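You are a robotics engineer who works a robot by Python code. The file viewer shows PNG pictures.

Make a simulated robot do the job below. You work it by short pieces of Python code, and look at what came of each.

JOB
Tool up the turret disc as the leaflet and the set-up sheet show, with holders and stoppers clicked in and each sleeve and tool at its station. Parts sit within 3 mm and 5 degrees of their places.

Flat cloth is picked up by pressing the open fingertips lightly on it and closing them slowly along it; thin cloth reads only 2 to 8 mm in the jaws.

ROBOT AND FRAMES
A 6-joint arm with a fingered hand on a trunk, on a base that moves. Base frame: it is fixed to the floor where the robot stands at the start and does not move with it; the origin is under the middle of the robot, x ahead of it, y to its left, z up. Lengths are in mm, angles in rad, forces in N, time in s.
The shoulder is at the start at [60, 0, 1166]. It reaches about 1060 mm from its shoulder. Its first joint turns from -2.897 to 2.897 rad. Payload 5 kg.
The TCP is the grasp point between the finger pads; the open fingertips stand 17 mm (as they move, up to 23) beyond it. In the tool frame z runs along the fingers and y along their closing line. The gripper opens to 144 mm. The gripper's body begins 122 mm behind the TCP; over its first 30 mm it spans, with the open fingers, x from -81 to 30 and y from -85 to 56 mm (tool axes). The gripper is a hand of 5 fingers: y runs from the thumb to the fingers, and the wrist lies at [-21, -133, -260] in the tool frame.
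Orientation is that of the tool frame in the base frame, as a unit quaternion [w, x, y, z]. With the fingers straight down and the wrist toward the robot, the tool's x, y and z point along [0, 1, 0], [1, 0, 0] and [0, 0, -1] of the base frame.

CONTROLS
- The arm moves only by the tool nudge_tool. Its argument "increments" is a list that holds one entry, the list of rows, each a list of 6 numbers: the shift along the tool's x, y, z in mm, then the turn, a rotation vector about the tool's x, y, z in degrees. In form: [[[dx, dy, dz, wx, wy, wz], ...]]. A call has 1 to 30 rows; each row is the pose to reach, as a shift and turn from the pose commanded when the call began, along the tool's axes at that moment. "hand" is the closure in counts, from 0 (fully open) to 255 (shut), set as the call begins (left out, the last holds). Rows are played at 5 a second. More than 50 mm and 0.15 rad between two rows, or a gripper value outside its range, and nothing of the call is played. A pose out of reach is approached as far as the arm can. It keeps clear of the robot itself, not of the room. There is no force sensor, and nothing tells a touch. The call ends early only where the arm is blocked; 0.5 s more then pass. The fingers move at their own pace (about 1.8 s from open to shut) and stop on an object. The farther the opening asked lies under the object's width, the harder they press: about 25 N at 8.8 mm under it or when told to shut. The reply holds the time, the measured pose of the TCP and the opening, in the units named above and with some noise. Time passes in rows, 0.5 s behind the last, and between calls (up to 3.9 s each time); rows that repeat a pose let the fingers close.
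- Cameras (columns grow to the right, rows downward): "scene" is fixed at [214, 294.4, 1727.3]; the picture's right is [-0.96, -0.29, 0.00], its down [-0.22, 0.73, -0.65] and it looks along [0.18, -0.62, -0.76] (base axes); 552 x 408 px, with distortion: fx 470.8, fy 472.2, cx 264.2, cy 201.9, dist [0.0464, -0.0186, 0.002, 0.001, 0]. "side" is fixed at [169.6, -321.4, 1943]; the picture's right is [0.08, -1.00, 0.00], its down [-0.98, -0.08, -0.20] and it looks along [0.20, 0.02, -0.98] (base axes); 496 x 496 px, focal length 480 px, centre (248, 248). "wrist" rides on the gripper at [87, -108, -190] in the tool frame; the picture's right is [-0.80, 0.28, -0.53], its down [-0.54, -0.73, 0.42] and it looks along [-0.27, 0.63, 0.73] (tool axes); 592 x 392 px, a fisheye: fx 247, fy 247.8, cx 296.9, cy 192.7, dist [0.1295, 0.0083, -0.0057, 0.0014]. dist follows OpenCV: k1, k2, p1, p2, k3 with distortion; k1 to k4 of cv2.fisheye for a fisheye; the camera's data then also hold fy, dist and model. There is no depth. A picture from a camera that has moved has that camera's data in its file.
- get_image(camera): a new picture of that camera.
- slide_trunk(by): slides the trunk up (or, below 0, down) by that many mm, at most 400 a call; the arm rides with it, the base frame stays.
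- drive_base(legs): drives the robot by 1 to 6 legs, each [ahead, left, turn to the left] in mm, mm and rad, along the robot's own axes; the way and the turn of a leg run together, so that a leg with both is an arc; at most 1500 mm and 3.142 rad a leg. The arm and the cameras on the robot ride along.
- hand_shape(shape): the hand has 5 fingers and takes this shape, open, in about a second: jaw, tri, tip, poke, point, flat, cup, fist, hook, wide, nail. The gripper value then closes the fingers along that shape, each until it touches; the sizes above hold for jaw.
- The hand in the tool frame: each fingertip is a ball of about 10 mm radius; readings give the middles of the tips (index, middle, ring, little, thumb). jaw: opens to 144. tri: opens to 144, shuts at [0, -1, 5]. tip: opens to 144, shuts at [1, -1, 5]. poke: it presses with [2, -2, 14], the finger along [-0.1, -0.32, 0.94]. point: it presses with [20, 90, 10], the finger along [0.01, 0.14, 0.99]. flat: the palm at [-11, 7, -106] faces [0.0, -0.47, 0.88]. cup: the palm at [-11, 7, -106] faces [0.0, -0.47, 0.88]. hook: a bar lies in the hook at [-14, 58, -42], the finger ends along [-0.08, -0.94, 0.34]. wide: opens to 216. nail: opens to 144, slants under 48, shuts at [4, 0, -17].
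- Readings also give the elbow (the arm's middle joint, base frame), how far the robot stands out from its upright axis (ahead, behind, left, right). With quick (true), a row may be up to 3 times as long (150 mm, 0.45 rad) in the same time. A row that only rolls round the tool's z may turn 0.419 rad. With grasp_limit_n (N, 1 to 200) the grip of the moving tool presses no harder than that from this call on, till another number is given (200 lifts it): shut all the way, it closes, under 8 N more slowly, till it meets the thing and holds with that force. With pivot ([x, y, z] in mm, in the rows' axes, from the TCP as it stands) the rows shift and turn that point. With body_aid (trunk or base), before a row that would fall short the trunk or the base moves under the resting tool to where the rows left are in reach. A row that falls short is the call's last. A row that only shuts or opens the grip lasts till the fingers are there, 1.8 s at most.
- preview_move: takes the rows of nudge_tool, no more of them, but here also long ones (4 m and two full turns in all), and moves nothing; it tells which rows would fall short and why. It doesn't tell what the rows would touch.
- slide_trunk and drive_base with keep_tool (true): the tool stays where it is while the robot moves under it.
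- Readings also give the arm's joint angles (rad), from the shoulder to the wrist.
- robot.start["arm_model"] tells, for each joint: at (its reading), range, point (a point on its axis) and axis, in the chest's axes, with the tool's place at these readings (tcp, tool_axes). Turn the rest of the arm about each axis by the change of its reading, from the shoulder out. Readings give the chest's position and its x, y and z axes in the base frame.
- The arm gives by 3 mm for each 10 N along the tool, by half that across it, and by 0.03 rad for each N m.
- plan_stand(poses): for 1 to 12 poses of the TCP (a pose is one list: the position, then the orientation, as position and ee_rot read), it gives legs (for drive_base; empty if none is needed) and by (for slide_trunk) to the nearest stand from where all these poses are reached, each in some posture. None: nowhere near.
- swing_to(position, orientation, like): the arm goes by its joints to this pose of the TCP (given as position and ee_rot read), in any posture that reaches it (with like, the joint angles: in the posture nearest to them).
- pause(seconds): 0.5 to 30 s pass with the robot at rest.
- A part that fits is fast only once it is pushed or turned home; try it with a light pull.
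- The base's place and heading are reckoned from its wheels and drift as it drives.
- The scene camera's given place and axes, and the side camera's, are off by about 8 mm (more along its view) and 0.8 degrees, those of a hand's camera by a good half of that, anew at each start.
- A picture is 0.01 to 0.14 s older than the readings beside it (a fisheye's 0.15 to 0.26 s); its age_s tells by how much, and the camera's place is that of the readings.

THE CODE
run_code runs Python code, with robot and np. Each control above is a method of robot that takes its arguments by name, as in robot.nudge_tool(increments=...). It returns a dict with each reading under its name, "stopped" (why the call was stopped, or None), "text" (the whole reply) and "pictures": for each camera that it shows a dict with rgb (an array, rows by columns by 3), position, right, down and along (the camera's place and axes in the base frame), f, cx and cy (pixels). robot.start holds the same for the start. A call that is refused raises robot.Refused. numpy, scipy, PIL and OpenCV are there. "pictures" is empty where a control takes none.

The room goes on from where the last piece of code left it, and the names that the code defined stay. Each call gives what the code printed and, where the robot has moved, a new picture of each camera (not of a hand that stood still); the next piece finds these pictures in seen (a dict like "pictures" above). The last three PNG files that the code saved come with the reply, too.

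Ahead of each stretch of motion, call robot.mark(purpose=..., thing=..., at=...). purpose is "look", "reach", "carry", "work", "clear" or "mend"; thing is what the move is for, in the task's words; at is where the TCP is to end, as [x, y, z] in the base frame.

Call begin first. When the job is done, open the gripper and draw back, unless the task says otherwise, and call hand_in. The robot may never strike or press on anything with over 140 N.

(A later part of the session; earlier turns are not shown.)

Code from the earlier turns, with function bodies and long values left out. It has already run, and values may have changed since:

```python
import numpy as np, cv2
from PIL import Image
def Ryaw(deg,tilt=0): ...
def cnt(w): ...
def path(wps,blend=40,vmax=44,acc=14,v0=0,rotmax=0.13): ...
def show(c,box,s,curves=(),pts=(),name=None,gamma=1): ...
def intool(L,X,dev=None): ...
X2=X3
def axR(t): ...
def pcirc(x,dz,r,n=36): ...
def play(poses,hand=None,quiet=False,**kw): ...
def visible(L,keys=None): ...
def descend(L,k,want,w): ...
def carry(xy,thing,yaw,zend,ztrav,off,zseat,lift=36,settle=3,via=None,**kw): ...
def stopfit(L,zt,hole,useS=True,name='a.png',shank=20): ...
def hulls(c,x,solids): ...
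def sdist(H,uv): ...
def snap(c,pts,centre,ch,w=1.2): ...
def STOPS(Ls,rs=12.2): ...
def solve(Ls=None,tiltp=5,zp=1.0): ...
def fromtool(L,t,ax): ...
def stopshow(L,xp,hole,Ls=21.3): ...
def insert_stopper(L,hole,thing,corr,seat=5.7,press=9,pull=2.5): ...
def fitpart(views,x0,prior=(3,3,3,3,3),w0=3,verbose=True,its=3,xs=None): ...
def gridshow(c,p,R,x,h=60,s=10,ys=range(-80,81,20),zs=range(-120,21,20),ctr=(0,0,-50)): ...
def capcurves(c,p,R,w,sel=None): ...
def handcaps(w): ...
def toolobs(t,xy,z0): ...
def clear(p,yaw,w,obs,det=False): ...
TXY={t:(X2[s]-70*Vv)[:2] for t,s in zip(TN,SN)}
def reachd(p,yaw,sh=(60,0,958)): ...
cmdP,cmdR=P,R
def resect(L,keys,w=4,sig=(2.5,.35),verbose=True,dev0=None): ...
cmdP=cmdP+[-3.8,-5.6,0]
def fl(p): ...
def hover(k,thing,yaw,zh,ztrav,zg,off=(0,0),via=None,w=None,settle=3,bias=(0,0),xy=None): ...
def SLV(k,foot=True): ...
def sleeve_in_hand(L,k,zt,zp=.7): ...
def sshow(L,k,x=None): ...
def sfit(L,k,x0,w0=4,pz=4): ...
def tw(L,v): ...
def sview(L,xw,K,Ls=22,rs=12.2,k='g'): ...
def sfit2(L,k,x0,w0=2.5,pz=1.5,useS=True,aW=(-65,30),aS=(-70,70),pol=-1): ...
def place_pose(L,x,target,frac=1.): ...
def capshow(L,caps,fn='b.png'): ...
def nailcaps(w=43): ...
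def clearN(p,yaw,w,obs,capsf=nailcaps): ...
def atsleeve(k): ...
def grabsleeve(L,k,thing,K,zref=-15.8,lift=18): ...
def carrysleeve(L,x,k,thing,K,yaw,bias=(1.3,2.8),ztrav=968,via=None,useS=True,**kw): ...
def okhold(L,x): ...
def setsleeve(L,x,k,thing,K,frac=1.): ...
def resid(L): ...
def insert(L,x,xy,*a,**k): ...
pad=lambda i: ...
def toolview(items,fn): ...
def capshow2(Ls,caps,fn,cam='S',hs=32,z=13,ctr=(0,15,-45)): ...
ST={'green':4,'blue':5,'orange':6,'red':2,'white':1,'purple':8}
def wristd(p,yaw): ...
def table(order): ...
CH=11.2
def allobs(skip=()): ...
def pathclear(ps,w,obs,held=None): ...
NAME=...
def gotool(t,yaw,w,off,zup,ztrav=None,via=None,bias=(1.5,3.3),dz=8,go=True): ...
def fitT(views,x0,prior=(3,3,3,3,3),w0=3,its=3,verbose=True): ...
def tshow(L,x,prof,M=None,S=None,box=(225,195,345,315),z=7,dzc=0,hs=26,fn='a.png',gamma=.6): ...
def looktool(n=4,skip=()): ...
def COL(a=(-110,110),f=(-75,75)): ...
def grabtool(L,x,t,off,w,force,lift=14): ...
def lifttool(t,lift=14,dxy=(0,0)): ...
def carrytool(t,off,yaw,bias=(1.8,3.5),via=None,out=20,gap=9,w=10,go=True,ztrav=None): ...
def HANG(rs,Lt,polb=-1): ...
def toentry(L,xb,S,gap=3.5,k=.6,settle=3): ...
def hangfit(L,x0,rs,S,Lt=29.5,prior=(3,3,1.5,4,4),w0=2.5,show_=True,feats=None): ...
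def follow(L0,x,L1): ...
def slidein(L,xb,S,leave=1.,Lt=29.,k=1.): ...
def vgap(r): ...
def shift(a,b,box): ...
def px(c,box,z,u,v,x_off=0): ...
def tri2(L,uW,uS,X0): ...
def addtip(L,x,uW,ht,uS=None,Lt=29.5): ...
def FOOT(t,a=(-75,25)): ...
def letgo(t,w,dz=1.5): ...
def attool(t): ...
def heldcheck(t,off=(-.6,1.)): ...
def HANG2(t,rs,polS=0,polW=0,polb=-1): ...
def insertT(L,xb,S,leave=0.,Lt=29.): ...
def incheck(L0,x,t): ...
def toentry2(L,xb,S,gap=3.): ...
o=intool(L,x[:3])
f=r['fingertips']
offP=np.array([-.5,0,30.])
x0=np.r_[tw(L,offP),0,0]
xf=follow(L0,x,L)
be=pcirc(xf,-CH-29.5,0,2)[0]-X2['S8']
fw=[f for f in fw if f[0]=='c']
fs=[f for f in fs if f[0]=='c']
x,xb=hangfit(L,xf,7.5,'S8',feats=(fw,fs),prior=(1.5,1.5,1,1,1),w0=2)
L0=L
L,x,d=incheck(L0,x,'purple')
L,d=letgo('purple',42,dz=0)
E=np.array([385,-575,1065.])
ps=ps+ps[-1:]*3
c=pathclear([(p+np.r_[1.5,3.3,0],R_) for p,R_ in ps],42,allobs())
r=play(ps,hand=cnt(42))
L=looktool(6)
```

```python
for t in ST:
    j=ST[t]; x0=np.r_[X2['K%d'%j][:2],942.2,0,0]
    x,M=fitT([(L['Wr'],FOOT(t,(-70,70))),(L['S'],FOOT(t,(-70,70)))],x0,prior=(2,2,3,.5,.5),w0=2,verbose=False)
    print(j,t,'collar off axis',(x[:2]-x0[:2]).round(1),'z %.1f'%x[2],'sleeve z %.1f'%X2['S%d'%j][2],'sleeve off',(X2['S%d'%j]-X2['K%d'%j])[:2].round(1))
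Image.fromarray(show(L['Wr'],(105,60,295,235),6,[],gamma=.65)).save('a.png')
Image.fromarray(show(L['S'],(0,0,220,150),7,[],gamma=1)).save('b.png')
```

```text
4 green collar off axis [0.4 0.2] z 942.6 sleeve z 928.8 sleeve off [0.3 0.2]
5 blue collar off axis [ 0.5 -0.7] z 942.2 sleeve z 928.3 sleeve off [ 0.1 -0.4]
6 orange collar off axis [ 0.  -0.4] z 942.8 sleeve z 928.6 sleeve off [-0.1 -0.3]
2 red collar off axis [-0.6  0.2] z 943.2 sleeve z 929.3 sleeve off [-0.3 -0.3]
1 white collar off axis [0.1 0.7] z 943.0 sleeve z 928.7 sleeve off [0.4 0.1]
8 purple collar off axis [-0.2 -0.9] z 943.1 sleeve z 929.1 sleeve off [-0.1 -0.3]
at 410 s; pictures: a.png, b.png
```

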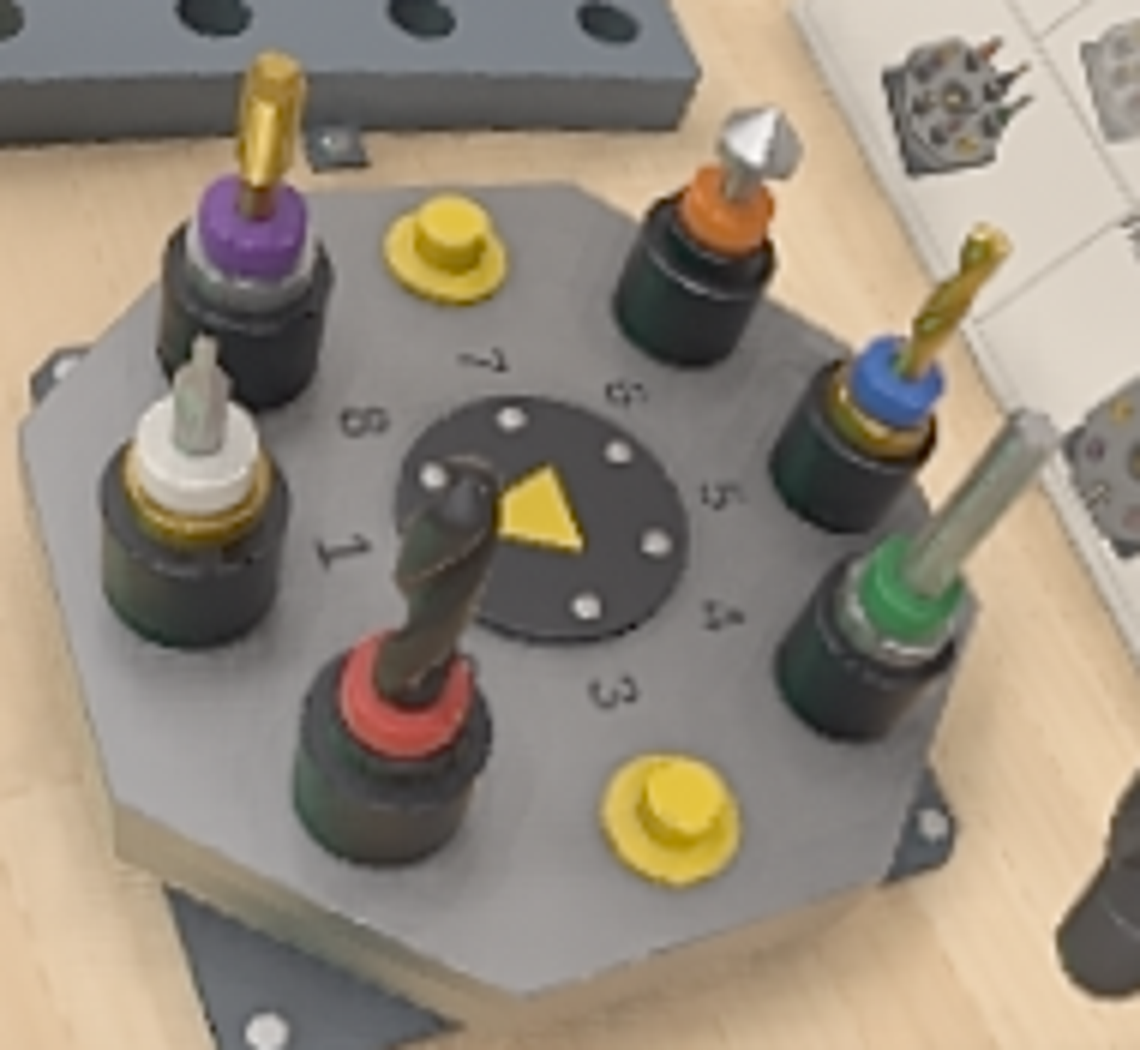

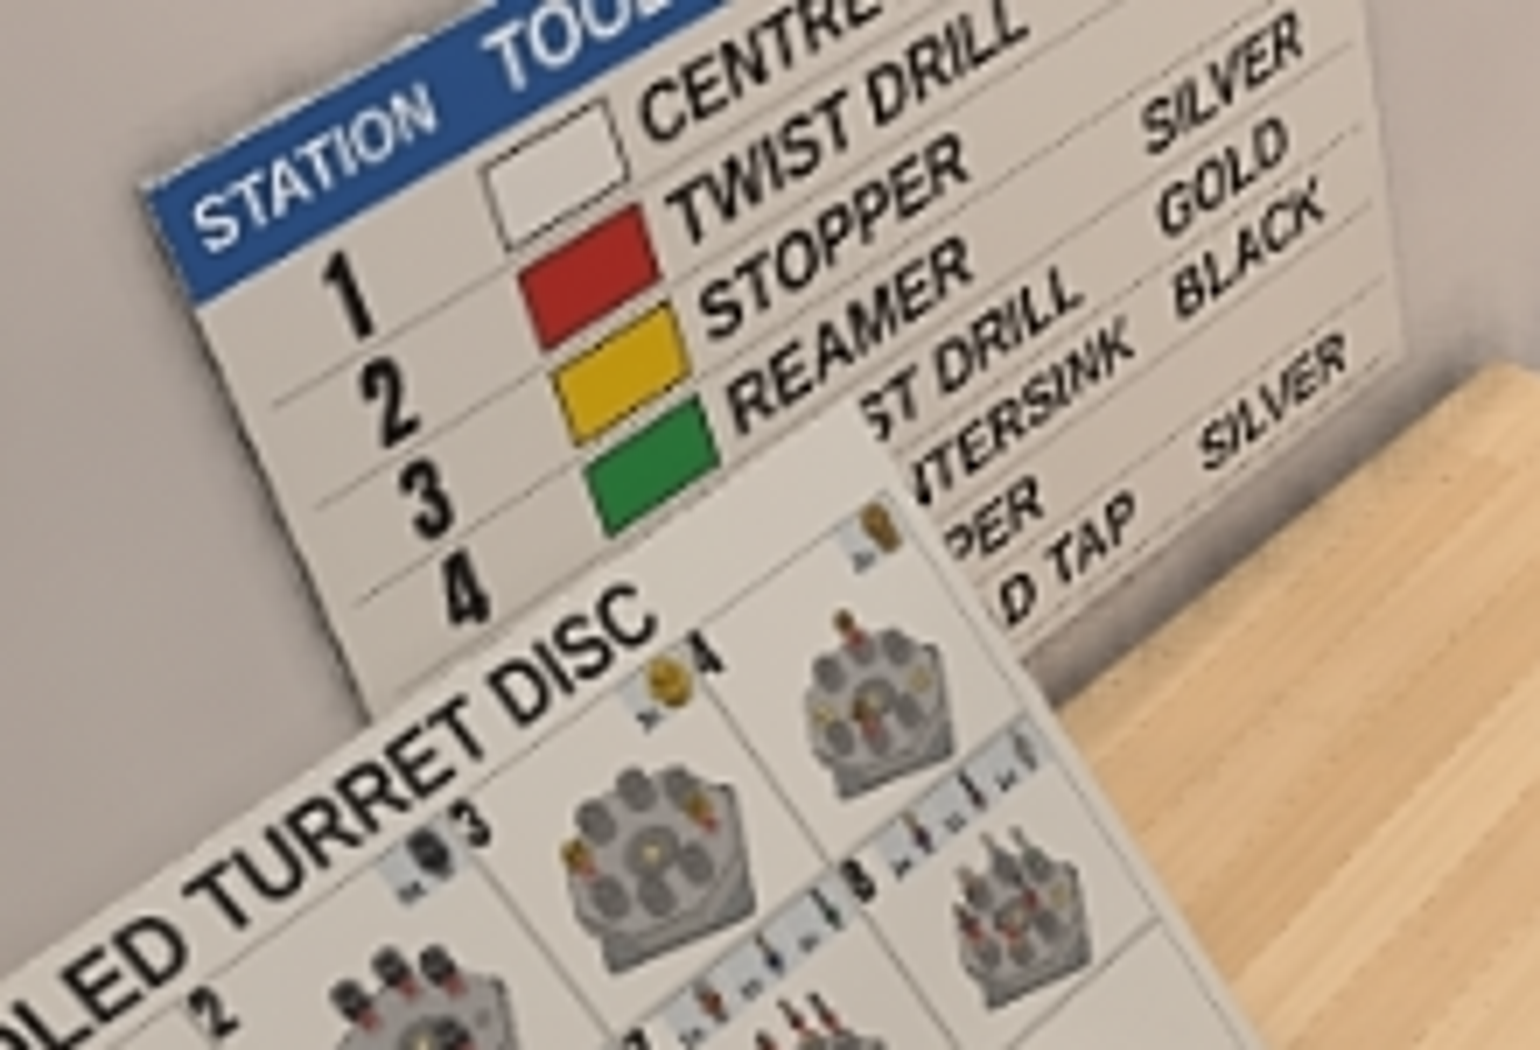

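```python
robot.mark(purpose='clear',thing='turret disc',at=fl(cmdP))
r=play([(cmdP.copy(),cmdR)],hand=0)
print(r['gripper_width'])
```

```text
t 415.3 pos [387.8, -569.8, 1064.0] cmd [ 385. -575. 1065.] d [ 2.8  5.2 -1. ] rot err [0.29 0.22 0.17] w 137.3 stop None
   tips [11.6, 79.4, 4.3] [-12.7, 81.8, 5.7] [0.2, -83.4, 3.0] q [1.033, 0.197, 0.0, 1.401, 0.096, 1.761, -2.009] chest [-51.9, -194.0, 958.6]
   !! joints allow a turn about the tool's z of: [3.142, -0.698]
137.3
at 416 s; pictures: scene, wrist, side
```

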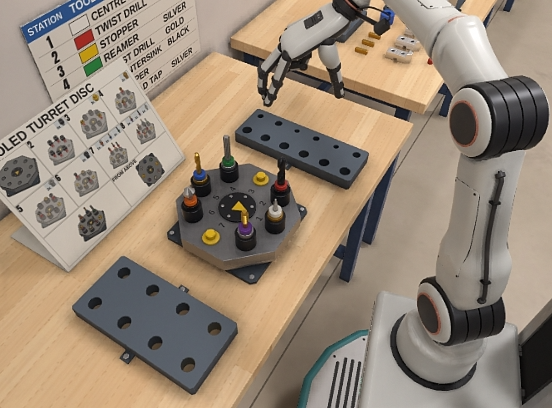

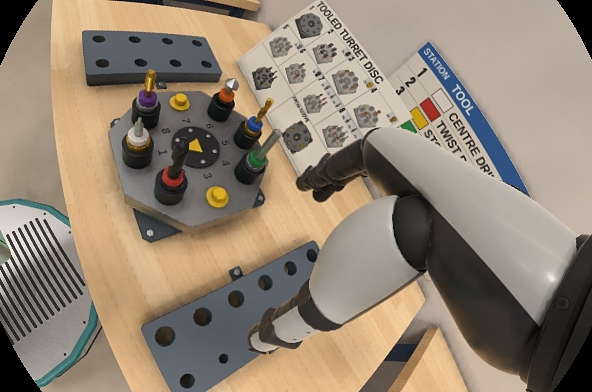

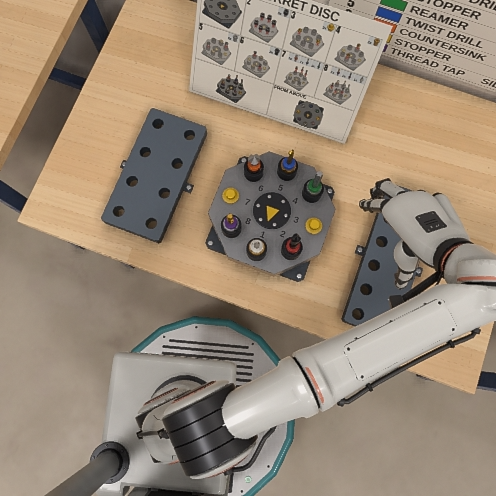

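Request:
hand_in()

```text
Handed in.
```

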